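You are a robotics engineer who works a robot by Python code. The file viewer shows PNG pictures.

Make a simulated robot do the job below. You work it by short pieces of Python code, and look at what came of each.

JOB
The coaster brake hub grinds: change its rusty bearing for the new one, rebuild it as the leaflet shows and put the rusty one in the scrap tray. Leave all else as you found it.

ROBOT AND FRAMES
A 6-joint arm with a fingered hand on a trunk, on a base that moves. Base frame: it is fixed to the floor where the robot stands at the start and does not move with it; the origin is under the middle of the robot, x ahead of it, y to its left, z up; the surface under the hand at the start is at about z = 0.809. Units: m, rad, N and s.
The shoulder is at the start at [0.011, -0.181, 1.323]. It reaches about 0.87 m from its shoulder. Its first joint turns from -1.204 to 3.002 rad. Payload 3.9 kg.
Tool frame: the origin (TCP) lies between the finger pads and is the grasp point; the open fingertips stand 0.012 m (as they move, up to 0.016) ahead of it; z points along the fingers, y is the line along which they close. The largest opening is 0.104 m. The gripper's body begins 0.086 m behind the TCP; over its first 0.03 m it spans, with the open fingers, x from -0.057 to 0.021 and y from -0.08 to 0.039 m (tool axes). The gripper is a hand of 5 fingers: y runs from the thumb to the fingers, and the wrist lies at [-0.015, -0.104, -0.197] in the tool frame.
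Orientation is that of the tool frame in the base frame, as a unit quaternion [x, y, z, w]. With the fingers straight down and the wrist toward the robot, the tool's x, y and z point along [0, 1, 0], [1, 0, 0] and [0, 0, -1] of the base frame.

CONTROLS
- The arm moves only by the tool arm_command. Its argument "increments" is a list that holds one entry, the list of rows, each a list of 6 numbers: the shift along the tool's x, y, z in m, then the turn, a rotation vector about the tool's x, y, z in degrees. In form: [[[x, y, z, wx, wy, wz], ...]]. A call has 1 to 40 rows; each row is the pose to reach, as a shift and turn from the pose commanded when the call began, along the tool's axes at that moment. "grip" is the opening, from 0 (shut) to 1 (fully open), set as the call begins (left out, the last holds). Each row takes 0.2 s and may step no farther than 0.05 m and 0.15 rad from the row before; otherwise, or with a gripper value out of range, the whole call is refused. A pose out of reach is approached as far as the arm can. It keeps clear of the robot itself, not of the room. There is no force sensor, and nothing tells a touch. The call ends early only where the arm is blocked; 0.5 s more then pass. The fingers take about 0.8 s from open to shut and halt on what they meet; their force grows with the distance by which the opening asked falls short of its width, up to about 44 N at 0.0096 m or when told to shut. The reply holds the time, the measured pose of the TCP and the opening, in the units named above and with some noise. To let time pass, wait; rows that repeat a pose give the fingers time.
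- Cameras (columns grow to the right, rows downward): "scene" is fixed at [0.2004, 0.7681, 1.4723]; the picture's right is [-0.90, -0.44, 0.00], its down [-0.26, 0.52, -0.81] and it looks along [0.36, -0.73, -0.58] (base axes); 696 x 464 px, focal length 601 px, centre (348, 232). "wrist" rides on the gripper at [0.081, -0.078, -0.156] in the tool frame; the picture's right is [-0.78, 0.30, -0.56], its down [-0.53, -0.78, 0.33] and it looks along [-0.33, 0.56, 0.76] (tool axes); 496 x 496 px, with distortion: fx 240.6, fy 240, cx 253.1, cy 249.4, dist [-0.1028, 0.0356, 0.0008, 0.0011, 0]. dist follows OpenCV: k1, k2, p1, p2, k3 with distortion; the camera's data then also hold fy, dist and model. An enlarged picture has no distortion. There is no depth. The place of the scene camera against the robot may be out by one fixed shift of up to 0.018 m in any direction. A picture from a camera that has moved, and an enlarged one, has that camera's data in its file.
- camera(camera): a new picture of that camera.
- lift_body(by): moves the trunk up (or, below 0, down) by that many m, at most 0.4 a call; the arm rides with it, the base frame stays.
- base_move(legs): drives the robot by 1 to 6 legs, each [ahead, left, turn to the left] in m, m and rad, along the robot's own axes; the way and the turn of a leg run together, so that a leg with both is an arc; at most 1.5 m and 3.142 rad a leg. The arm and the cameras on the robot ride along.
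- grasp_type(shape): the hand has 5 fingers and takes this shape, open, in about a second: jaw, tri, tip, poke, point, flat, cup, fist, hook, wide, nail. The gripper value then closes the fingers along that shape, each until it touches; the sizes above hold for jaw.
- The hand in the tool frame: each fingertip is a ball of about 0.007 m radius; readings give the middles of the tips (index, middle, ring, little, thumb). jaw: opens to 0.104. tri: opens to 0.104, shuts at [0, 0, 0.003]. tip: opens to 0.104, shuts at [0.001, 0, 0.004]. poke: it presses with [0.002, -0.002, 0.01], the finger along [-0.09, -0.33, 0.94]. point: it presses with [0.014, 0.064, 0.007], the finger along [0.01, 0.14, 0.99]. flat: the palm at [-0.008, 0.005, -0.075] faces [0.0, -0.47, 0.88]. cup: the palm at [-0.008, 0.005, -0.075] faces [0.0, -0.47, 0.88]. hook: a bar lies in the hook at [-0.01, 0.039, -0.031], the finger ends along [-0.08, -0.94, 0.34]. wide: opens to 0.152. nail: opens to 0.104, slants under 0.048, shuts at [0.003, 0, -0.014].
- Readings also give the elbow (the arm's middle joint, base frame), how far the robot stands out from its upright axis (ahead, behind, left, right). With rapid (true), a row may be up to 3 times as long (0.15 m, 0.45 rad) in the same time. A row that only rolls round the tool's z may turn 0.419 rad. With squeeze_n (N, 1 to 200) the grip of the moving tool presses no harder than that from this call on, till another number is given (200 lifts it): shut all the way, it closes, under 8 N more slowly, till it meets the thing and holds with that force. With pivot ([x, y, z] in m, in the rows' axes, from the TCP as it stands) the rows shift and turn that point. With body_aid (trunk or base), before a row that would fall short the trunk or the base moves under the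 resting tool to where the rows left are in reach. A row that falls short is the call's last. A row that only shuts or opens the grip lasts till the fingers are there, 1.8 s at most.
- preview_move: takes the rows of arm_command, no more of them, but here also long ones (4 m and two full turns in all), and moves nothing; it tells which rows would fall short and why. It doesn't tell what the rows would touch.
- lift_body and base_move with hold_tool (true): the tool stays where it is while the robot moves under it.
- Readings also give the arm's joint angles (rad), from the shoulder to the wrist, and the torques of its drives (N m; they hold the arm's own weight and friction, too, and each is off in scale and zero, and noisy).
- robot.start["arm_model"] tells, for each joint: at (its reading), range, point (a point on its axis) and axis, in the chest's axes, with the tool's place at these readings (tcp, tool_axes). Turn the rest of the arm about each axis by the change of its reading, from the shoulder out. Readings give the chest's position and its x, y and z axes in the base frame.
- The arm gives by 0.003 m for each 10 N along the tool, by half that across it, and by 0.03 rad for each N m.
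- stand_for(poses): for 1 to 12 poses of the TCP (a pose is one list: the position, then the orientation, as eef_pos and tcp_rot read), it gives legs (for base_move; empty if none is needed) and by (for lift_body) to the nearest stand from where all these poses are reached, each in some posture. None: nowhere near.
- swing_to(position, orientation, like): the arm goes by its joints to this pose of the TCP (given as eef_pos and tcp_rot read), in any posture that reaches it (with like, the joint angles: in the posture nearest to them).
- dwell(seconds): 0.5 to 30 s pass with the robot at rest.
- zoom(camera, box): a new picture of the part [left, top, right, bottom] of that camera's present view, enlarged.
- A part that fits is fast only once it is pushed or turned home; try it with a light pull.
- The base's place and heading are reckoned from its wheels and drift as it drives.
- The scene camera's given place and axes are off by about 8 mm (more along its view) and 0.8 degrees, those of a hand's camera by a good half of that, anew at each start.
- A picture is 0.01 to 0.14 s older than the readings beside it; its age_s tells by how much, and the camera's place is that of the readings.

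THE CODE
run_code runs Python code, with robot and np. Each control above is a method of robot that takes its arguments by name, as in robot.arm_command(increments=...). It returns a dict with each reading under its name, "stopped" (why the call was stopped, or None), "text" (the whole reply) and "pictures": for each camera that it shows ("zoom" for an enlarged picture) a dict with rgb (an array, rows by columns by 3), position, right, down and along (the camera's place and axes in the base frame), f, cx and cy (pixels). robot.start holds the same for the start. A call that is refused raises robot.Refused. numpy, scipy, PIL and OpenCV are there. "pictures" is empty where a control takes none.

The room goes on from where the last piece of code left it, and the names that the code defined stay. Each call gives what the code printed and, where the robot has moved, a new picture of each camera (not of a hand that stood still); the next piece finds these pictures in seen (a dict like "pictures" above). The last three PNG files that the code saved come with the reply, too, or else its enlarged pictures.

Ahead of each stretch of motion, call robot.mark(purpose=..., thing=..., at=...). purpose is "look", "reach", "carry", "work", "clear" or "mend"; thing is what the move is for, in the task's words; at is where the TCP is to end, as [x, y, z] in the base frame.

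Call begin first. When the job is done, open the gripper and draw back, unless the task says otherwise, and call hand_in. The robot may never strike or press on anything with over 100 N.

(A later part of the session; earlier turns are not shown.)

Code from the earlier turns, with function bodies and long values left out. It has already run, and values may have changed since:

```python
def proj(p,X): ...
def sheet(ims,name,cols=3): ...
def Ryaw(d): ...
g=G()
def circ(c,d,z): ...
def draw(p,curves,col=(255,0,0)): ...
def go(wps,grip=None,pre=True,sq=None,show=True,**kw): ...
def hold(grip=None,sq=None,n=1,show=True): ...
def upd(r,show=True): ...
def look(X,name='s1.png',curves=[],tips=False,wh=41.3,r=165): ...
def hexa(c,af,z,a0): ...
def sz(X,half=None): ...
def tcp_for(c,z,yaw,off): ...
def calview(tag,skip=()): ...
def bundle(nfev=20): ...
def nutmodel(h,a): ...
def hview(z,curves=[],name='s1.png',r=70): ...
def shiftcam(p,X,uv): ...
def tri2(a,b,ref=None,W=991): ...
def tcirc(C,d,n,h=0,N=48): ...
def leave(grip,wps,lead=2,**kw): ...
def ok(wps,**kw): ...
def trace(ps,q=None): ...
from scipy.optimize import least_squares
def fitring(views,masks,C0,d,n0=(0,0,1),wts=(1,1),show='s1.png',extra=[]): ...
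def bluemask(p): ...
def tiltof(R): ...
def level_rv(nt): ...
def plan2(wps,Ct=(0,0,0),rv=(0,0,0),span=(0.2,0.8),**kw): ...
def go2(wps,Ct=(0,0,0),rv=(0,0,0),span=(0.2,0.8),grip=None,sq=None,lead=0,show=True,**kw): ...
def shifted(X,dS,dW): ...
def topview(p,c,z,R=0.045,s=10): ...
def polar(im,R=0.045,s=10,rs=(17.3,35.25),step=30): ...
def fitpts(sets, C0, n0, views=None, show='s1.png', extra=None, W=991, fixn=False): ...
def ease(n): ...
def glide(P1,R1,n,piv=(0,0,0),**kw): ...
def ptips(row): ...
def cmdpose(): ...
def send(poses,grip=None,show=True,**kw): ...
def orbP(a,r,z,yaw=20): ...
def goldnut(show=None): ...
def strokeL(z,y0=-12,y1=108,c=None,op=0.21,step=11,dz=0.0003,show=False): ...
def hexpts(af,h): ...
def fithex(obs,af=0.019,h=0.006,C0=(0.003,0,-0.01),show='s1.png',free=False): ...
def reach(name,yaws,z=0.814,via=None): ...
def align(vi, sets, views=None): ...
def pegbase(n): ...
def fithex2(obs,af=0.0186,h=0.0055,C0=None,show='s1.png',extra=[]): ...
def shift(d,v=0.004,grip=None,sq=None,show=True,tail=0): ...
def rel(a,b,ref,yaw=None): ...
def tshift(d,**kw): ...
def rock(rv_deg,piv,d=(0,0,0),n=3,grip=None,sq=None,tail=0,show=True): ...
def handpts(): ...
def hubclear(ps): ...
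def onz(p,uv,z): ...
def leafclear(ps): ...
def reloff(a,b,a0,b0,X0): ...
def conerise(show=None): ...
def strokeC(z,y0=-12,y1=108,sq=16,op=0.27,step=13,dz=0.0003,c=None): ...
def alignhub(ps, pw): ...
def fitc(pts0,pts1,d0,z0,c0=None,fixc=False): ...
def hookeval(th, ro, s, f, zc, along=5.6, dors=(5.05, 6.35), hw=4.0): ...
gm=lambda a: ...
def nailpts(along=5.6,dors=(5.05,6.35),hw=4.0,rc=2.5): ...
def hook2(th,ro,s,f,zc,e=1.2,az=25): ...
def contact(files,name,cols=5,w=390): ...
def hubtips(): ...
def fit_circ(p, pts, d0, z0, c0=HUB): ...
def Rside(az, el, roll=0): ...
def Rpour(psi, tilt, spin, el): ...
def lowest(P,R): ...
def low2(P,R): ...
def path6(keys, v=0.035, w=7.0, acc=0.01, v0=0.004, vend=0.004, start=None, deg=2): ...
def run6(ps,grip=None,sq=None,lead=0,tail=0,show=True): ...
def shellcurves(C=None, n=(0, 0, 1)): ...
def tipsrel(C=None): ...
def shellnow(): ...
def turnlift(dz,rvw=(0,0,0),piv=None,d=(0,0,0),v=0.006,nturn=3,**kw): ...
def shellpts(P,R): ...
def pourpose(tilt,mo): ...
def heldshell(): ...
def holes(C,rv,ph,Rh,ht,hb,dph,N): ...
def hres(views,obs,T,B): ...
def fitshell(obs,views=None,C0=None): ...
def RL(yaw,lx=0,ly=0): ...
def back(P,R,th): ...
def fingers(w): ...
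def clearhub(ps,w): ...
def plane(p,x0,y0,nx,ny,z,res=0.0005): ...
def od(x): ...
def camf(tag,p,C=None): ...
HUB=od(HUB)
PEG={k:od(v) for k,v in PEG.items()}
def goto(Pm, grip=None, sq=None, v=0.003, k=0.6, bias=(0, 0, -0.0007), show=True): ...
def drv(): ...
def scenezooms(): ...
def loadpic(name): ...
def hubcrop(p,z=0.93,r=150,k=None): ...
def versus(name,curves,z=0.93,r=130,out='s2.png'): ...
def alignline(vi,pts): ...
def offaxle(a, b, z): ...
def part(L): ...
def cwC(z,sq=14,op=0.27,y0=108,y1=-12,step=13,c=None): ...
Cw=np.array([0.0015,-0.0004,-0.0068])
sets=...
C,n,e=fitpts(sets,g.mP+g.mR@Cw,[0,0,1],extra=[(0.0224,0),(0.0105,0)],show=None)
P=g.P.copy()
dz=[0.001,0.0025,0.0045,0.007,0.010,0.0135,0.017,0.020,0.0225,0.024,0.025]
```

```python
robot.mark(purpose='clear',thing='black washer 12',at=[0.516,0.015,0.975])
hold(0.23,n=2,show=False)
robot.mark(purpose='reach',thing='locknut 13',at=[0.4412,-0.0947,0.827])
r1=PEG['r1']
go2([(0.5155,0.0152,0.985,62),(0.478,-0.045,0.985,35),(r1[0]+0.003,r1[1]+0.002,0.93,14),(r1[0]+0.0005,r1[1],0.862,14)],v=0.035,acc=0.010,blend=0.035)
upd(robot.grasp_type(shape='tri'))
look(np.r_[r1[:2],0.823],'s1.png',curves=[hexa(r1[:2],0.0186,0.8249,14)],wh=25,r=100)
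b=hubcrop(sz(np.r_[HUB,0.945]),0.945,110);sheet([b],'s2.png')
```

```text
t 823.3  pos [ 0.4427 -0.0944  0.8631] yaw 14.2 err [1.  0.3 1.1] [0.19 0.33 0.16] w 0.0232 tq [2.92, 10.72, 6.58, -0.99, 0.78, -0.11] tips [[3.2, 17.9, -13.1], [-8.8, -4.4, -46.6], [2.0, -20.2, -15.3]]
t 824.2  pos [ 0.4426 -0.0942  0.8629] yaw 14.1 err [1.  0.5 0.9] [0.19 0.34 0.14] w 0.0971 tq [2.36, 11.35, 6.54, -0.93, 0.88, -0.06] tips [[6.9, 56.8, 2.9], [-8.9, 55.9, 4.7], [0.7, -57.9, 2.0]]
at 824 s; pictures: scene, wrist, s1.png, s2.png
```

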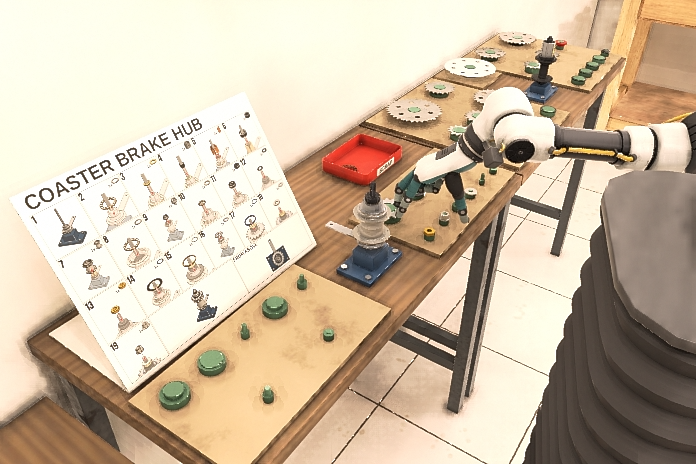

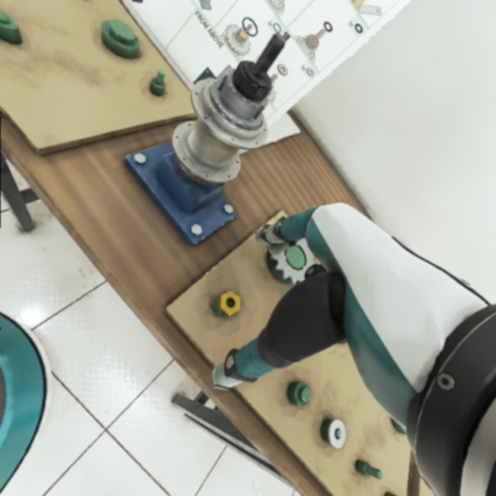

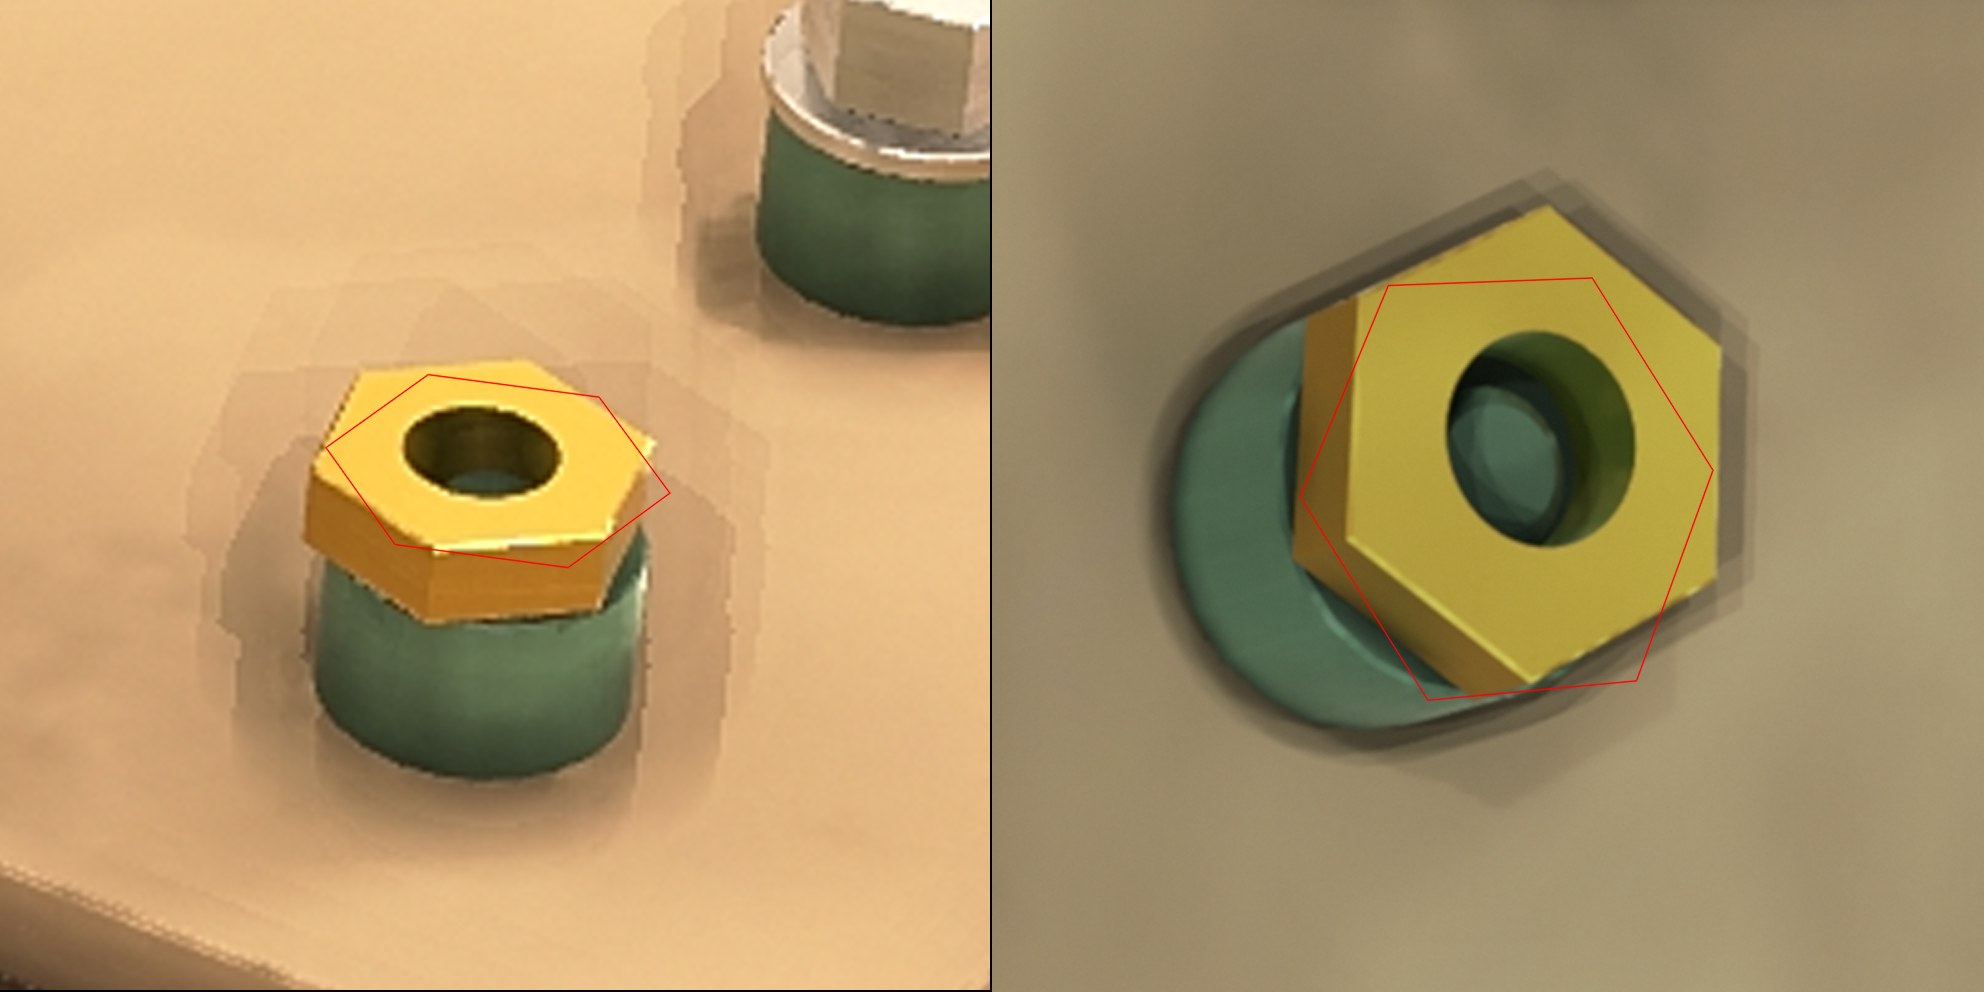

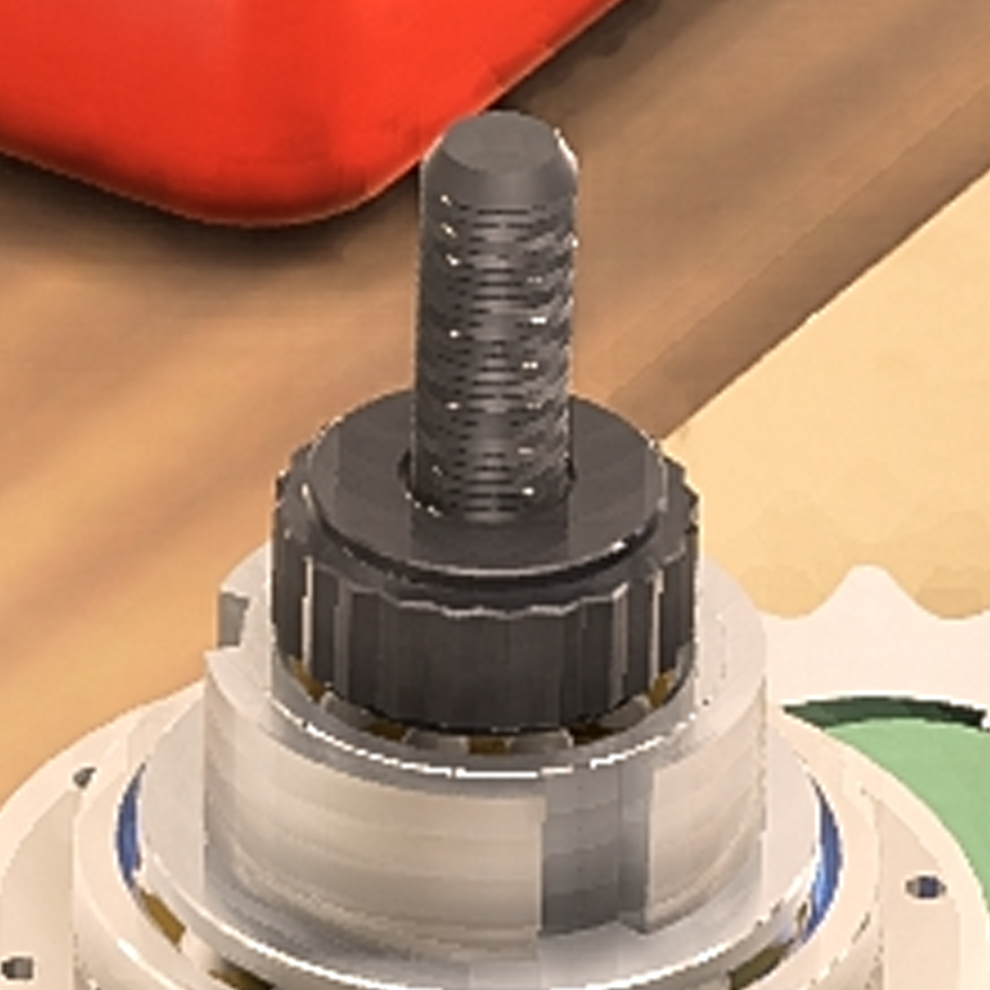

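```python
def fitflat(q0,q1,c0,z0,af,fitaf=False):
    def res(x):
        H=hexa(np.array(c0)+x[:2]*1e-3,af+(x[4]*1e-3 if fitaf else 0),z0+x[2]*1e-3,x[3]);o=[]
        for vi,q in((0,q0),(1,q1)):
            u=proj(g.views[vi],H)+[991*vi,0]
            for a in q:
                d=u-a;o.append(d[np.argmin((d**2).sum(1))])
        return np.concatenate(o)
    best=min((least_squares(res,[0,0,0,a,0],diff_step=None,x_scale=1) for a in (0,15,30,45)),key=lambda s:s.cost)
    x=best.x;return np.array(c0)+x[:2]*1e-3,z0+x[2]*1e-3,x[3]%60,af+x[4]*1e-3*fitaf,np.sqrt((best.fun**2).mean())
q0=[(360,375),(528,362),(655,442),(610,540),(432,548),(313,463)]
q1=[(1548,207),(1721,346),(1716,577),(1531,682),(1350,540),(1358,297)]
print(fitflat(q0,q1,r1[:2],0.8249,0.0186,True))
print(fitflat(q0,[],r1[:2],0.8249,0.0186),fitflat([],q1,r1[:2],0.8249,0.0186))
print(Ryaw(14))
# peg base as seen
print(onz(g.views[0],(475,675),0.8087),onz(g.views[1],(1360-991,530),0.8087))
```

```text
(array([ 0.4426, -0.094 ]), np.float64(0.8265707897109417), np.float64(34.83465173598686), np.float64(0.018856195549785796), np.float64(6.557024617425313))
(array([ 0.4367, -0.0761]), np.float64(0.8395954186508691), np.float64(34.26775705708814), np.float64(0.0186), np.float64(2.4085833837689936)) (array([ 0.4417, -0.0934]), np.float64(0.8290874691487222), np.float64(35.06592325836597), np.float64(0.0186), np.float64(1.0444782384607794))
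[[-0.2419  0.9703  0.    ]
 [ 0.9703  0.2419  0.    ]
 [ 0.      0.     -1.    ]]
[ 0.4413 -0.095   0.8087] [ 0.4417 -0.0946  0.8087]
at 824 s; pictures: none, as the robot has not moved
```

```python
cN=np.array([0.4424,-0.0941]);LOFF=np.array([-0.0002,0.0005])
P1=tcp_for(cN,0.8275,5,LOFF)+[-0.0005,-0.0003,0]
go([(P1[0],P1[1],0.845,6),(P1[0],P1[1],P1[2],5)],grip=0.25,v=0.007,w=3,acc=0.003,vend=0.002)
look(np.r_[cN,0.824],'s1.png',curves=[hexa(cN,0.0189,0.8266,35)],wh=30,r=120,tips=True)
tipsrel(np.r_[cN,0.8266]);print((np.r_[cN,0.8266]-g.mP)@g.mR*1e3)
```

```text
t 826.0  pos [ 0.44   -0.0932  0.8287] yaw 5.2 err [-1.4  1.   1.2] [0.33 0.08 0.17] w 0.0268 tq [2.57, 10.4, 7.44, -0.85, 0.86, -0.06] tips [[8.9, 19.1, 3.9], [-8.7, 18.7, 3.4], [0.4, -21.0, 3.1]]
tips rel [[15.8, 11.5, -1.8], [17.0, -6.1, -1.4], [-7.3, -25.0, 58.0], [-6.8, -35.8, 64.1], [-23.3, -0.6, -1.0]]
[-1.1103  2.2838  2.0512]
at 826 s; pictures: scene, wrist, s1.png
```

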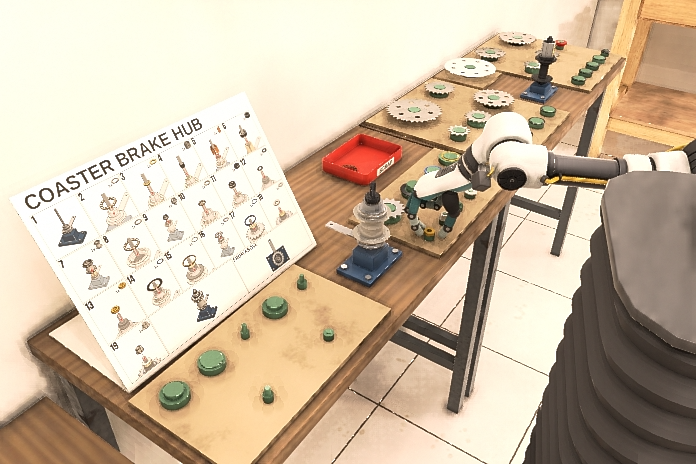

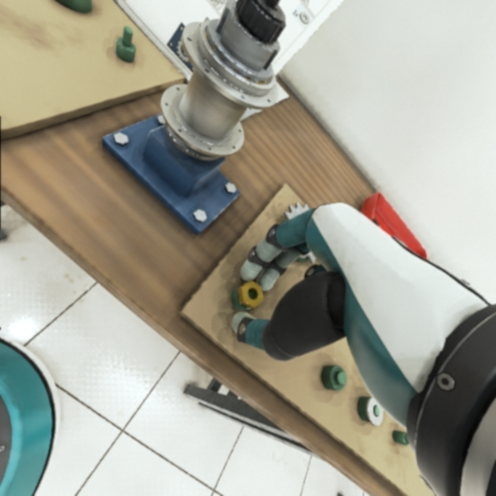

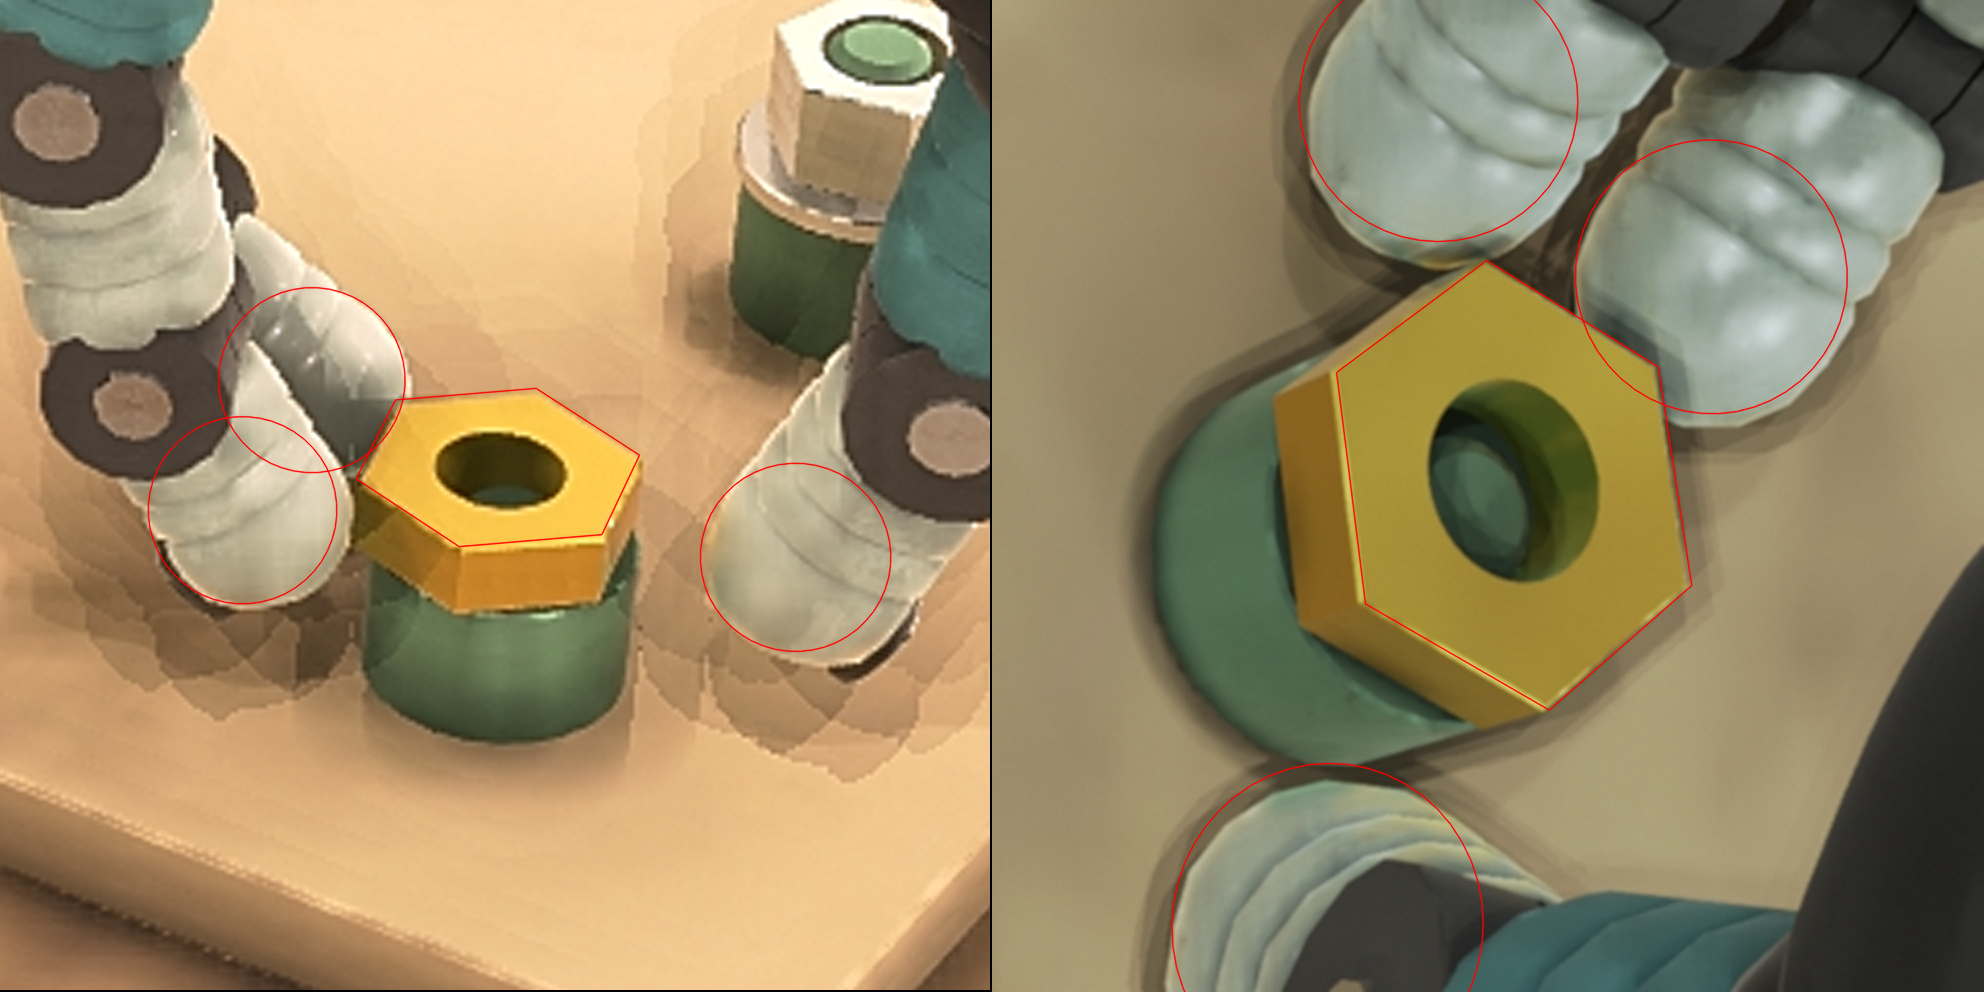

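```python
tshift([-0.8,1.8,0.6],v=0.0015)
print((np.r_[cN,0.8266]-g.mP)@g.mR*1e3)
e=(np.r_[cN,0.8266]-g.mP)@g.mR*1e3
if abs(e[0])<1.1 and abs(e[1])<1.5:
    hold(0,7)
look(np.r_[cN,0.824],'s1.png',curves=[hexa(cN,0.0189,0.8266,35)],wh=30,r=120,tips=True)
```

```text
t 826.8  pos [ 0.4426 -0.0942  0.8277] yaw 5.1 err [-0.7  0.6  0.8] [0.32 0.15 0.1 ] w 0.0251 tq [2.73, 9.75, 6.81, -0.83, 0.87, -0.08] tips [[8.9, 19.1, 3.9], [-10.2, 19.8, 5.0], [0.4, -21.0, 3.1]]
[ 0.1453 -0.1379  1.0702]
t 828.0  pos [ 0.4425 -0.0942  0.8276] yaw 5.1 err [-0.7  0.7  0.7] [0.3  0.13 0.11] w 0.0148 tq [2.33, 8.82, 7.44, -0.94, 0.96, -0.06] tips [[7.8, 13.8, 4.5], [-9.4, 11.4, 4.0], [-0.1, -15.9, 2.6]]
at 828 s; pictures: scene, wrist, s1.png
```

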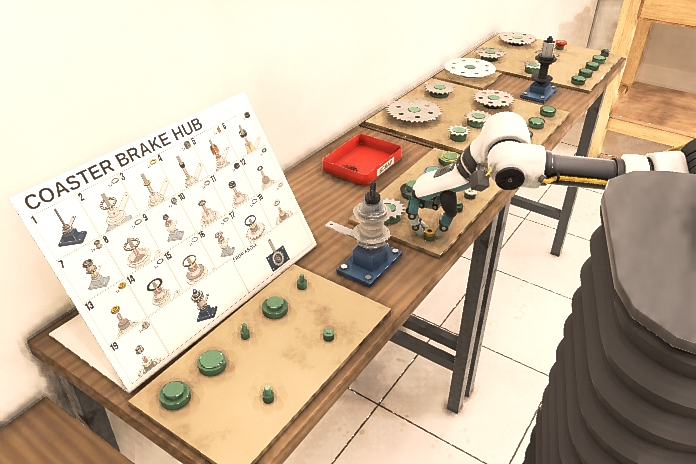

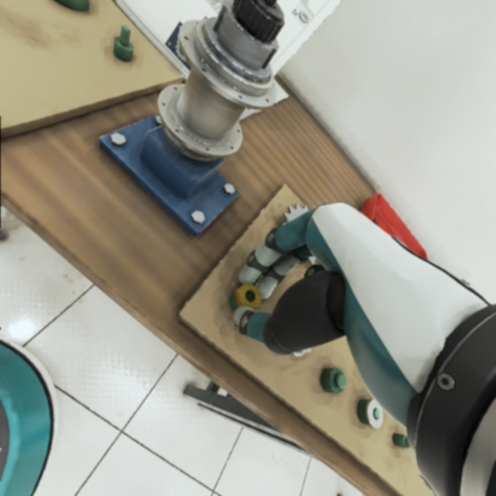

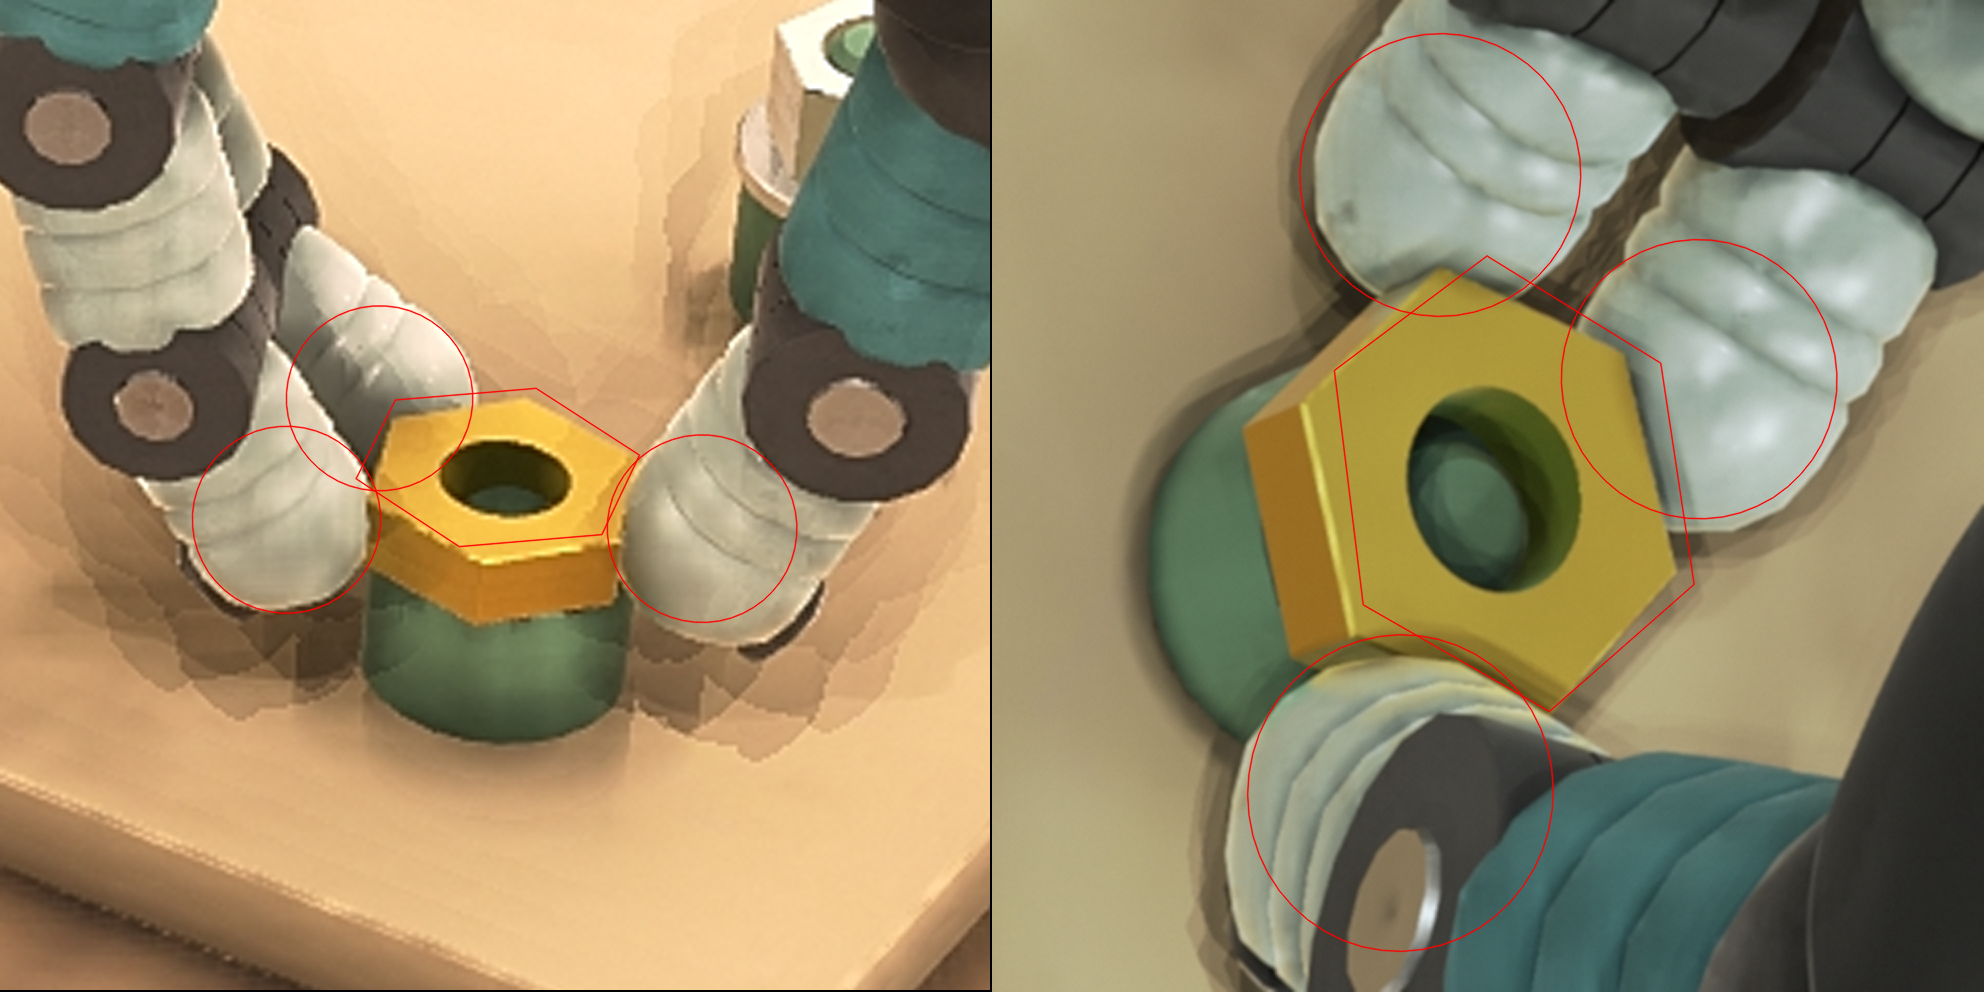

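```python
robot.mark(purpose='carry',thing='locknut 13',at=[0.512,0.0143,0.957])
shift([0,0,0.016],v=0.004,grip=0,sq=9)
look(g.mP+g.mR@[0,0,0.003],'s1.png',wh=30,r=120)
```

```text
t 829.3  pos [ 0.4425 -0.0942  0.8438] yaw 5.1 err [-0.7  0.7  0.9] [0.31 0.07 0.13] w 0.0106 tq [2.84, 10.45, 6.62, -0.93, 0.85, -0.11] tips [[8.7, 13.7, 3.6], [-8.8, 9.4, 3.8], [-0.1, -14.2, 2.9]]
at 829 s; pictures: scene, wrist, s1.png
```

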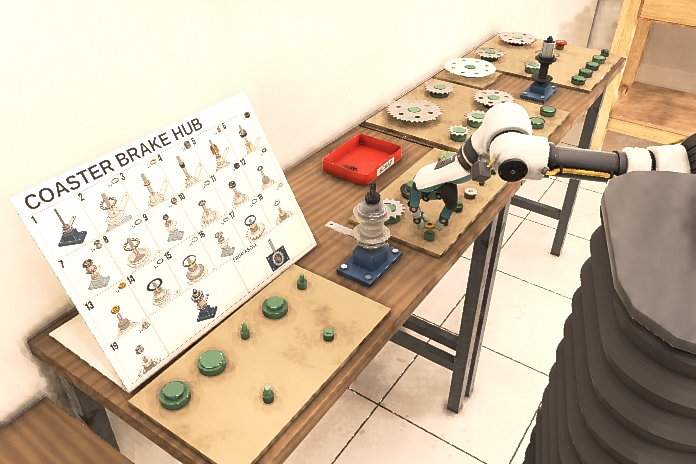

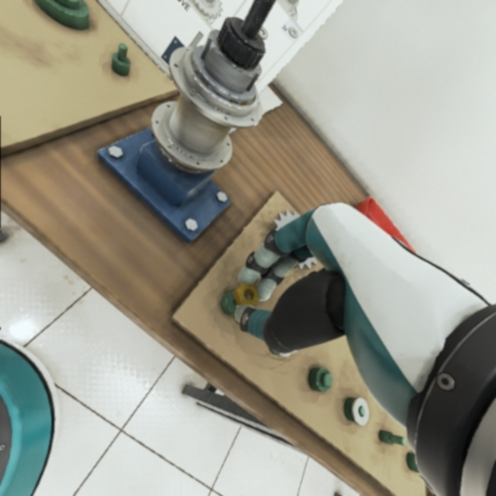

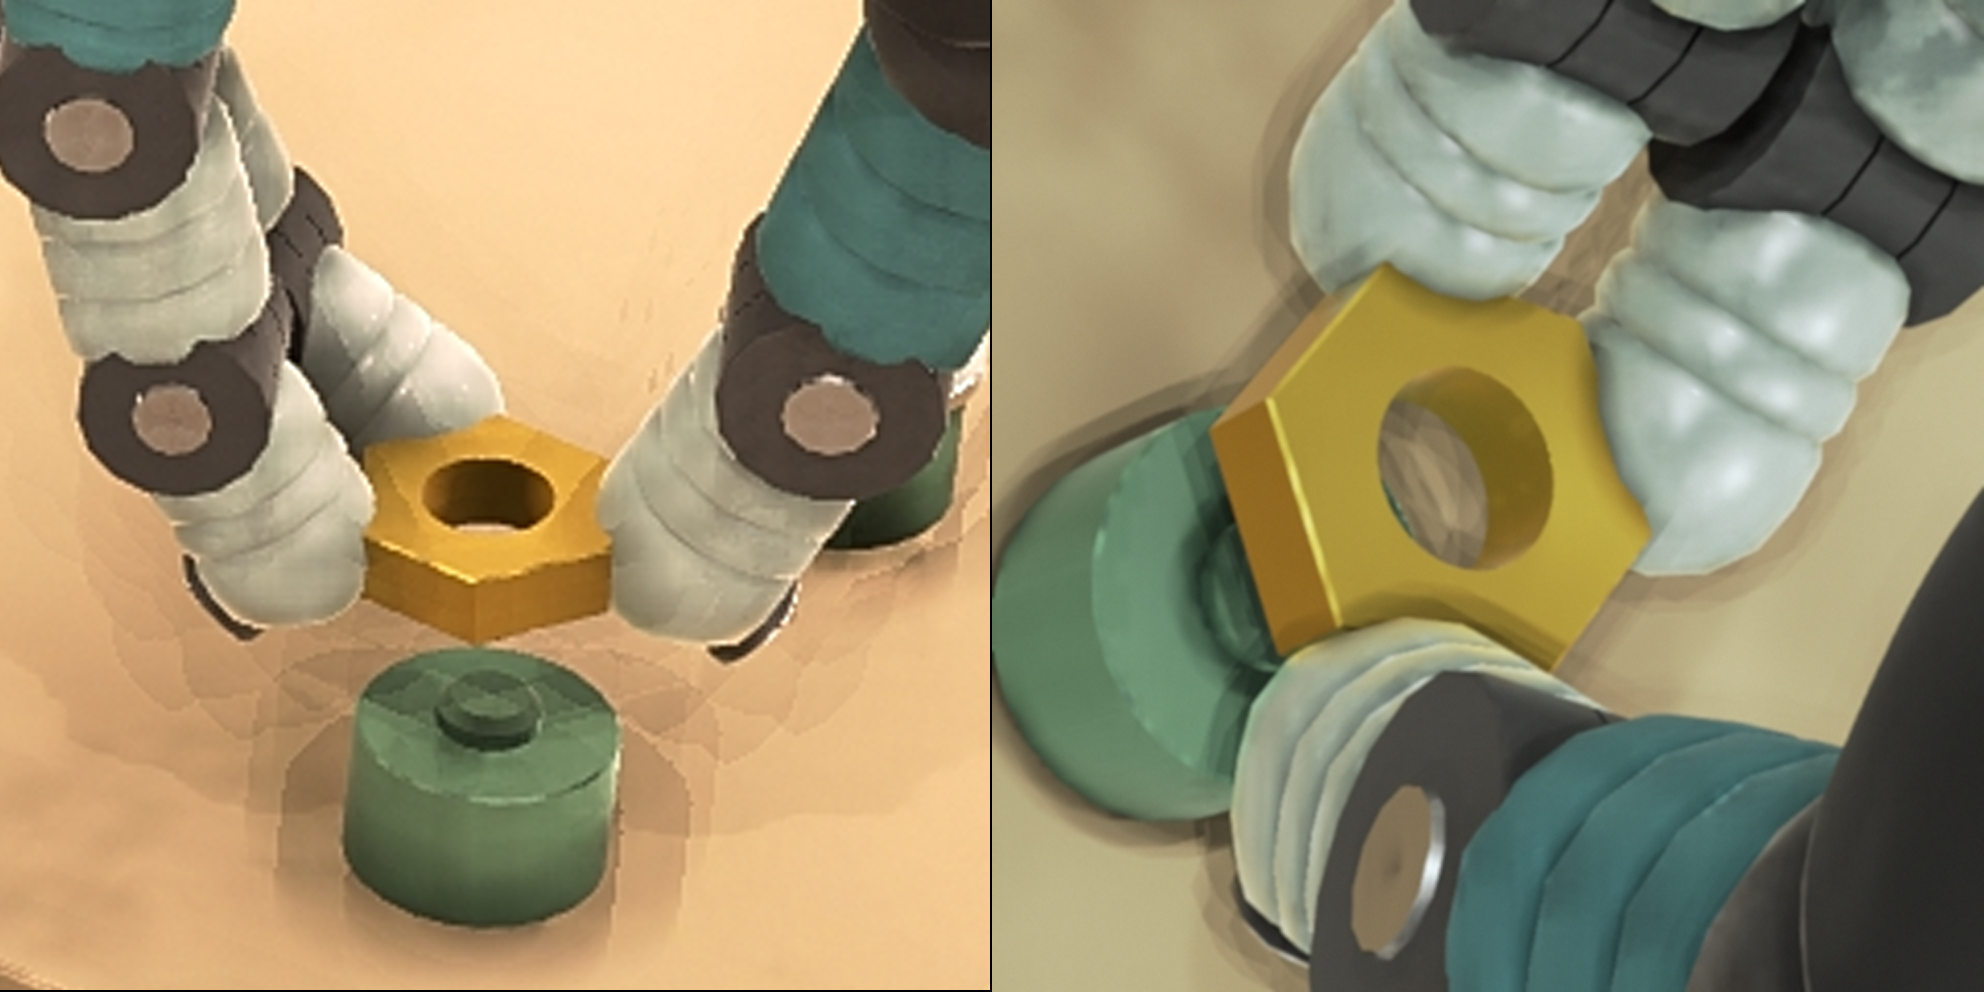

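```python
obs=[(1,0,(1268,401)),(1,1,(1385,265)),(1,2,(1580,322)),(1,3,(1650,535)),(1,5,(1340,628)),(1,6,(1212,430)),(1,11,(1280,655)),(0,0,(475,582)),(0,6,(478,645)),(0,3,(497,415)),(0,2,(365,452)),(0,1,(362,538))]
C,n=fithex2(obs,af=0.0189,h=0.0058,C0=g.mP+g.mR@[0,0,0.005])
print(np.degrees(level_rv(n@g.mR)))
```

```text
rms px 3.8 C [ 0.4422 -0.0923  0.8387] n [0.062 0.023 0.998] tool [ 1.9 -0.2  5.1]
[-3.6434  1.3263  0.    ]
at 829 s; pictures: s1.png
```

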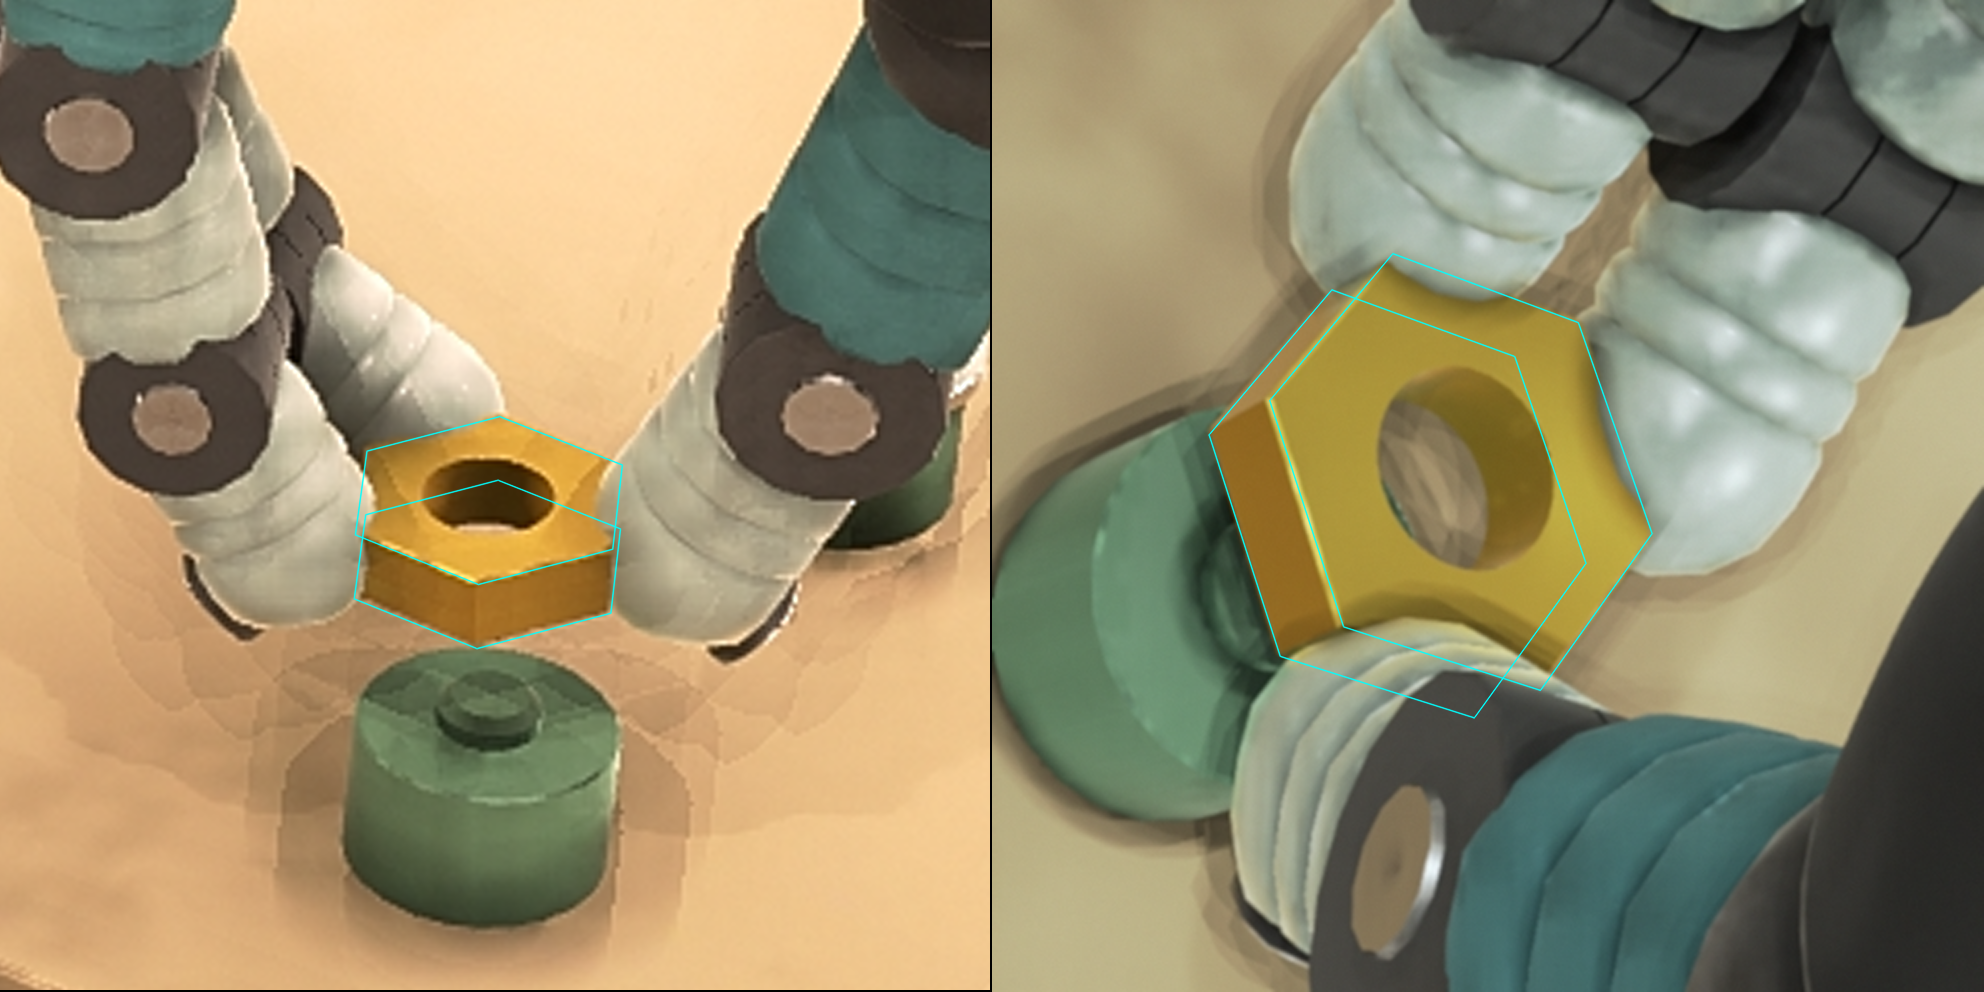

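```python
Cn=np.array([0.0019,-0.0002,0.008]);rvn=np.radians([-3.3,1.2,0])
go2([(0.444,-0.092,0.93,12),(0.475,-0.048,1.0,40),(HUB[0]+0.001,HUB[1],0.995,65),(HUB[0]+0.001,HUB[1],0.974,65,0.008)],Ct=Cn,rv=rvn,v=0.035,acc=0.008,blend=0.04,vend=0.002)
Cm=g.mP+g.mR@Cn;print(Cm)
look(np.r_[HUB,0.973],'s1.png',wh=30,r=120)
```

```text
t 833.8  pos [0.5132 0.0137 0.9828] yaw 64.8 err [-1.2  0.   0.8] [-0.07 -0.02 -0.14] w 0.0079 tq [7.88, 10.47, 6.15, 0.06, 0.9, -0.03] tips [[8.4, 11.0, 3.7], [-9.2, 7.0, 2.0], [-0.2, -11.3, 2.9]]
[0.5114 0.0148 0.9748]
at 834 s; pictures: scene, wrist, s1.png
```

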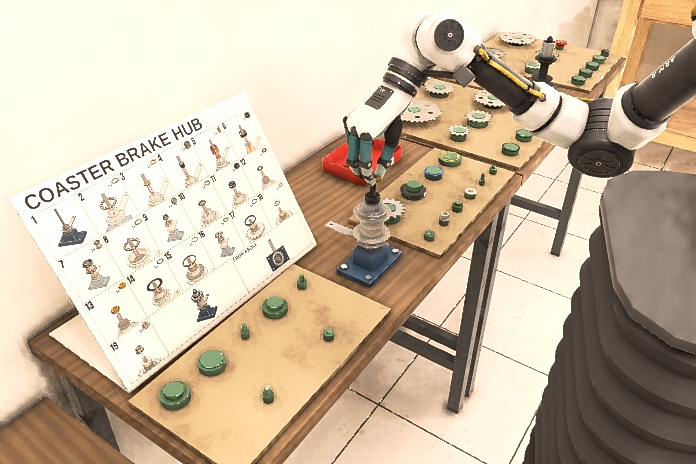

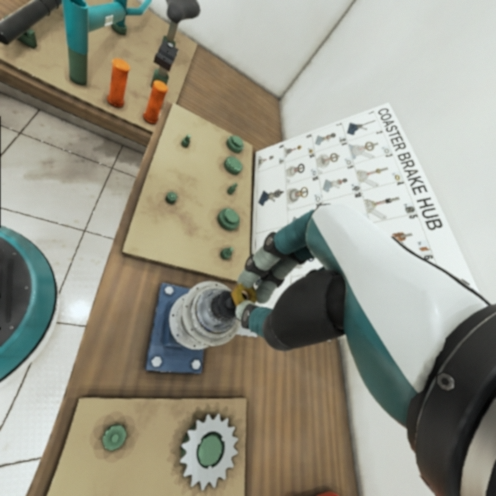

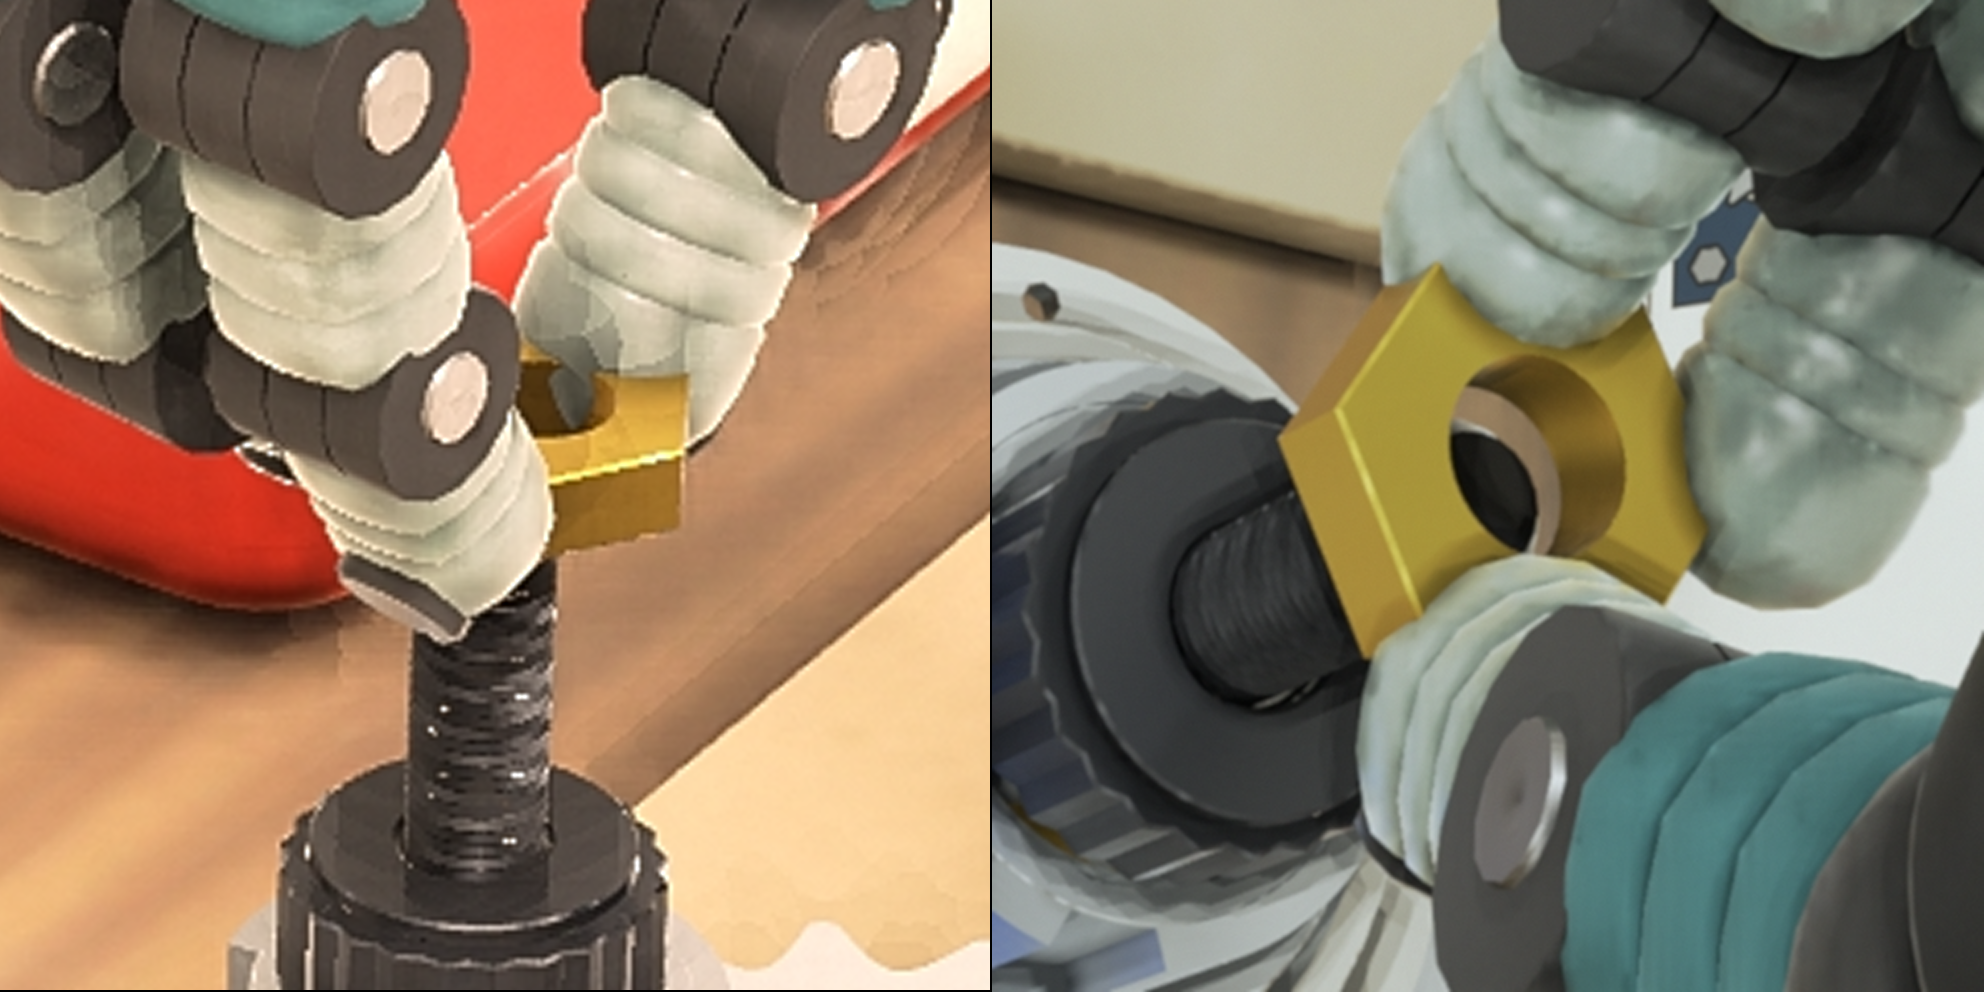

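```python
alignline(0,[(485,620),(478,850)]);alignline(1,[(1245,617),(1465,500)])
obs=[(1,0,(1338,412)),(1,1,(1438,264)),(1,2,(1645,306)),(1,3,(1706,530)),(1,6,(1280,440)),(1,7,(1385,292)),(0,0,(683,454)),(0,6,(680,527)),(0,5,(688,374))]
C,n=fithex2(obs,af=0.0189,h=0.0058,C0=g.mP+g.mR@[0.002,0,0.005],extra=[circ(HUB,0.0068,0.970),circ(HUB,0.0095,0.946)])
Cb=C-n*0.0029;print('bottom',Cb,(Cb[:2]-HUB)*1e3,np.degrees(np.arccos(n[2])))
print(offaxle((535,400),(1538,462),0.98))
```

```text
view 0 line shift -4.5
view 1 line shift 0.9
rms px 7.2 C [0.5089 0.0138 0.9773] n [ 0.035 -0.036  0.999] tool [ 3.8 -2.   5.5]
bottom [0.5088 0.0139 0.9744] [-2.7819 -0.8535] 2.886089356414187
[-2.5319 -0.8241]
at 834 s; pictures: s1.png
```

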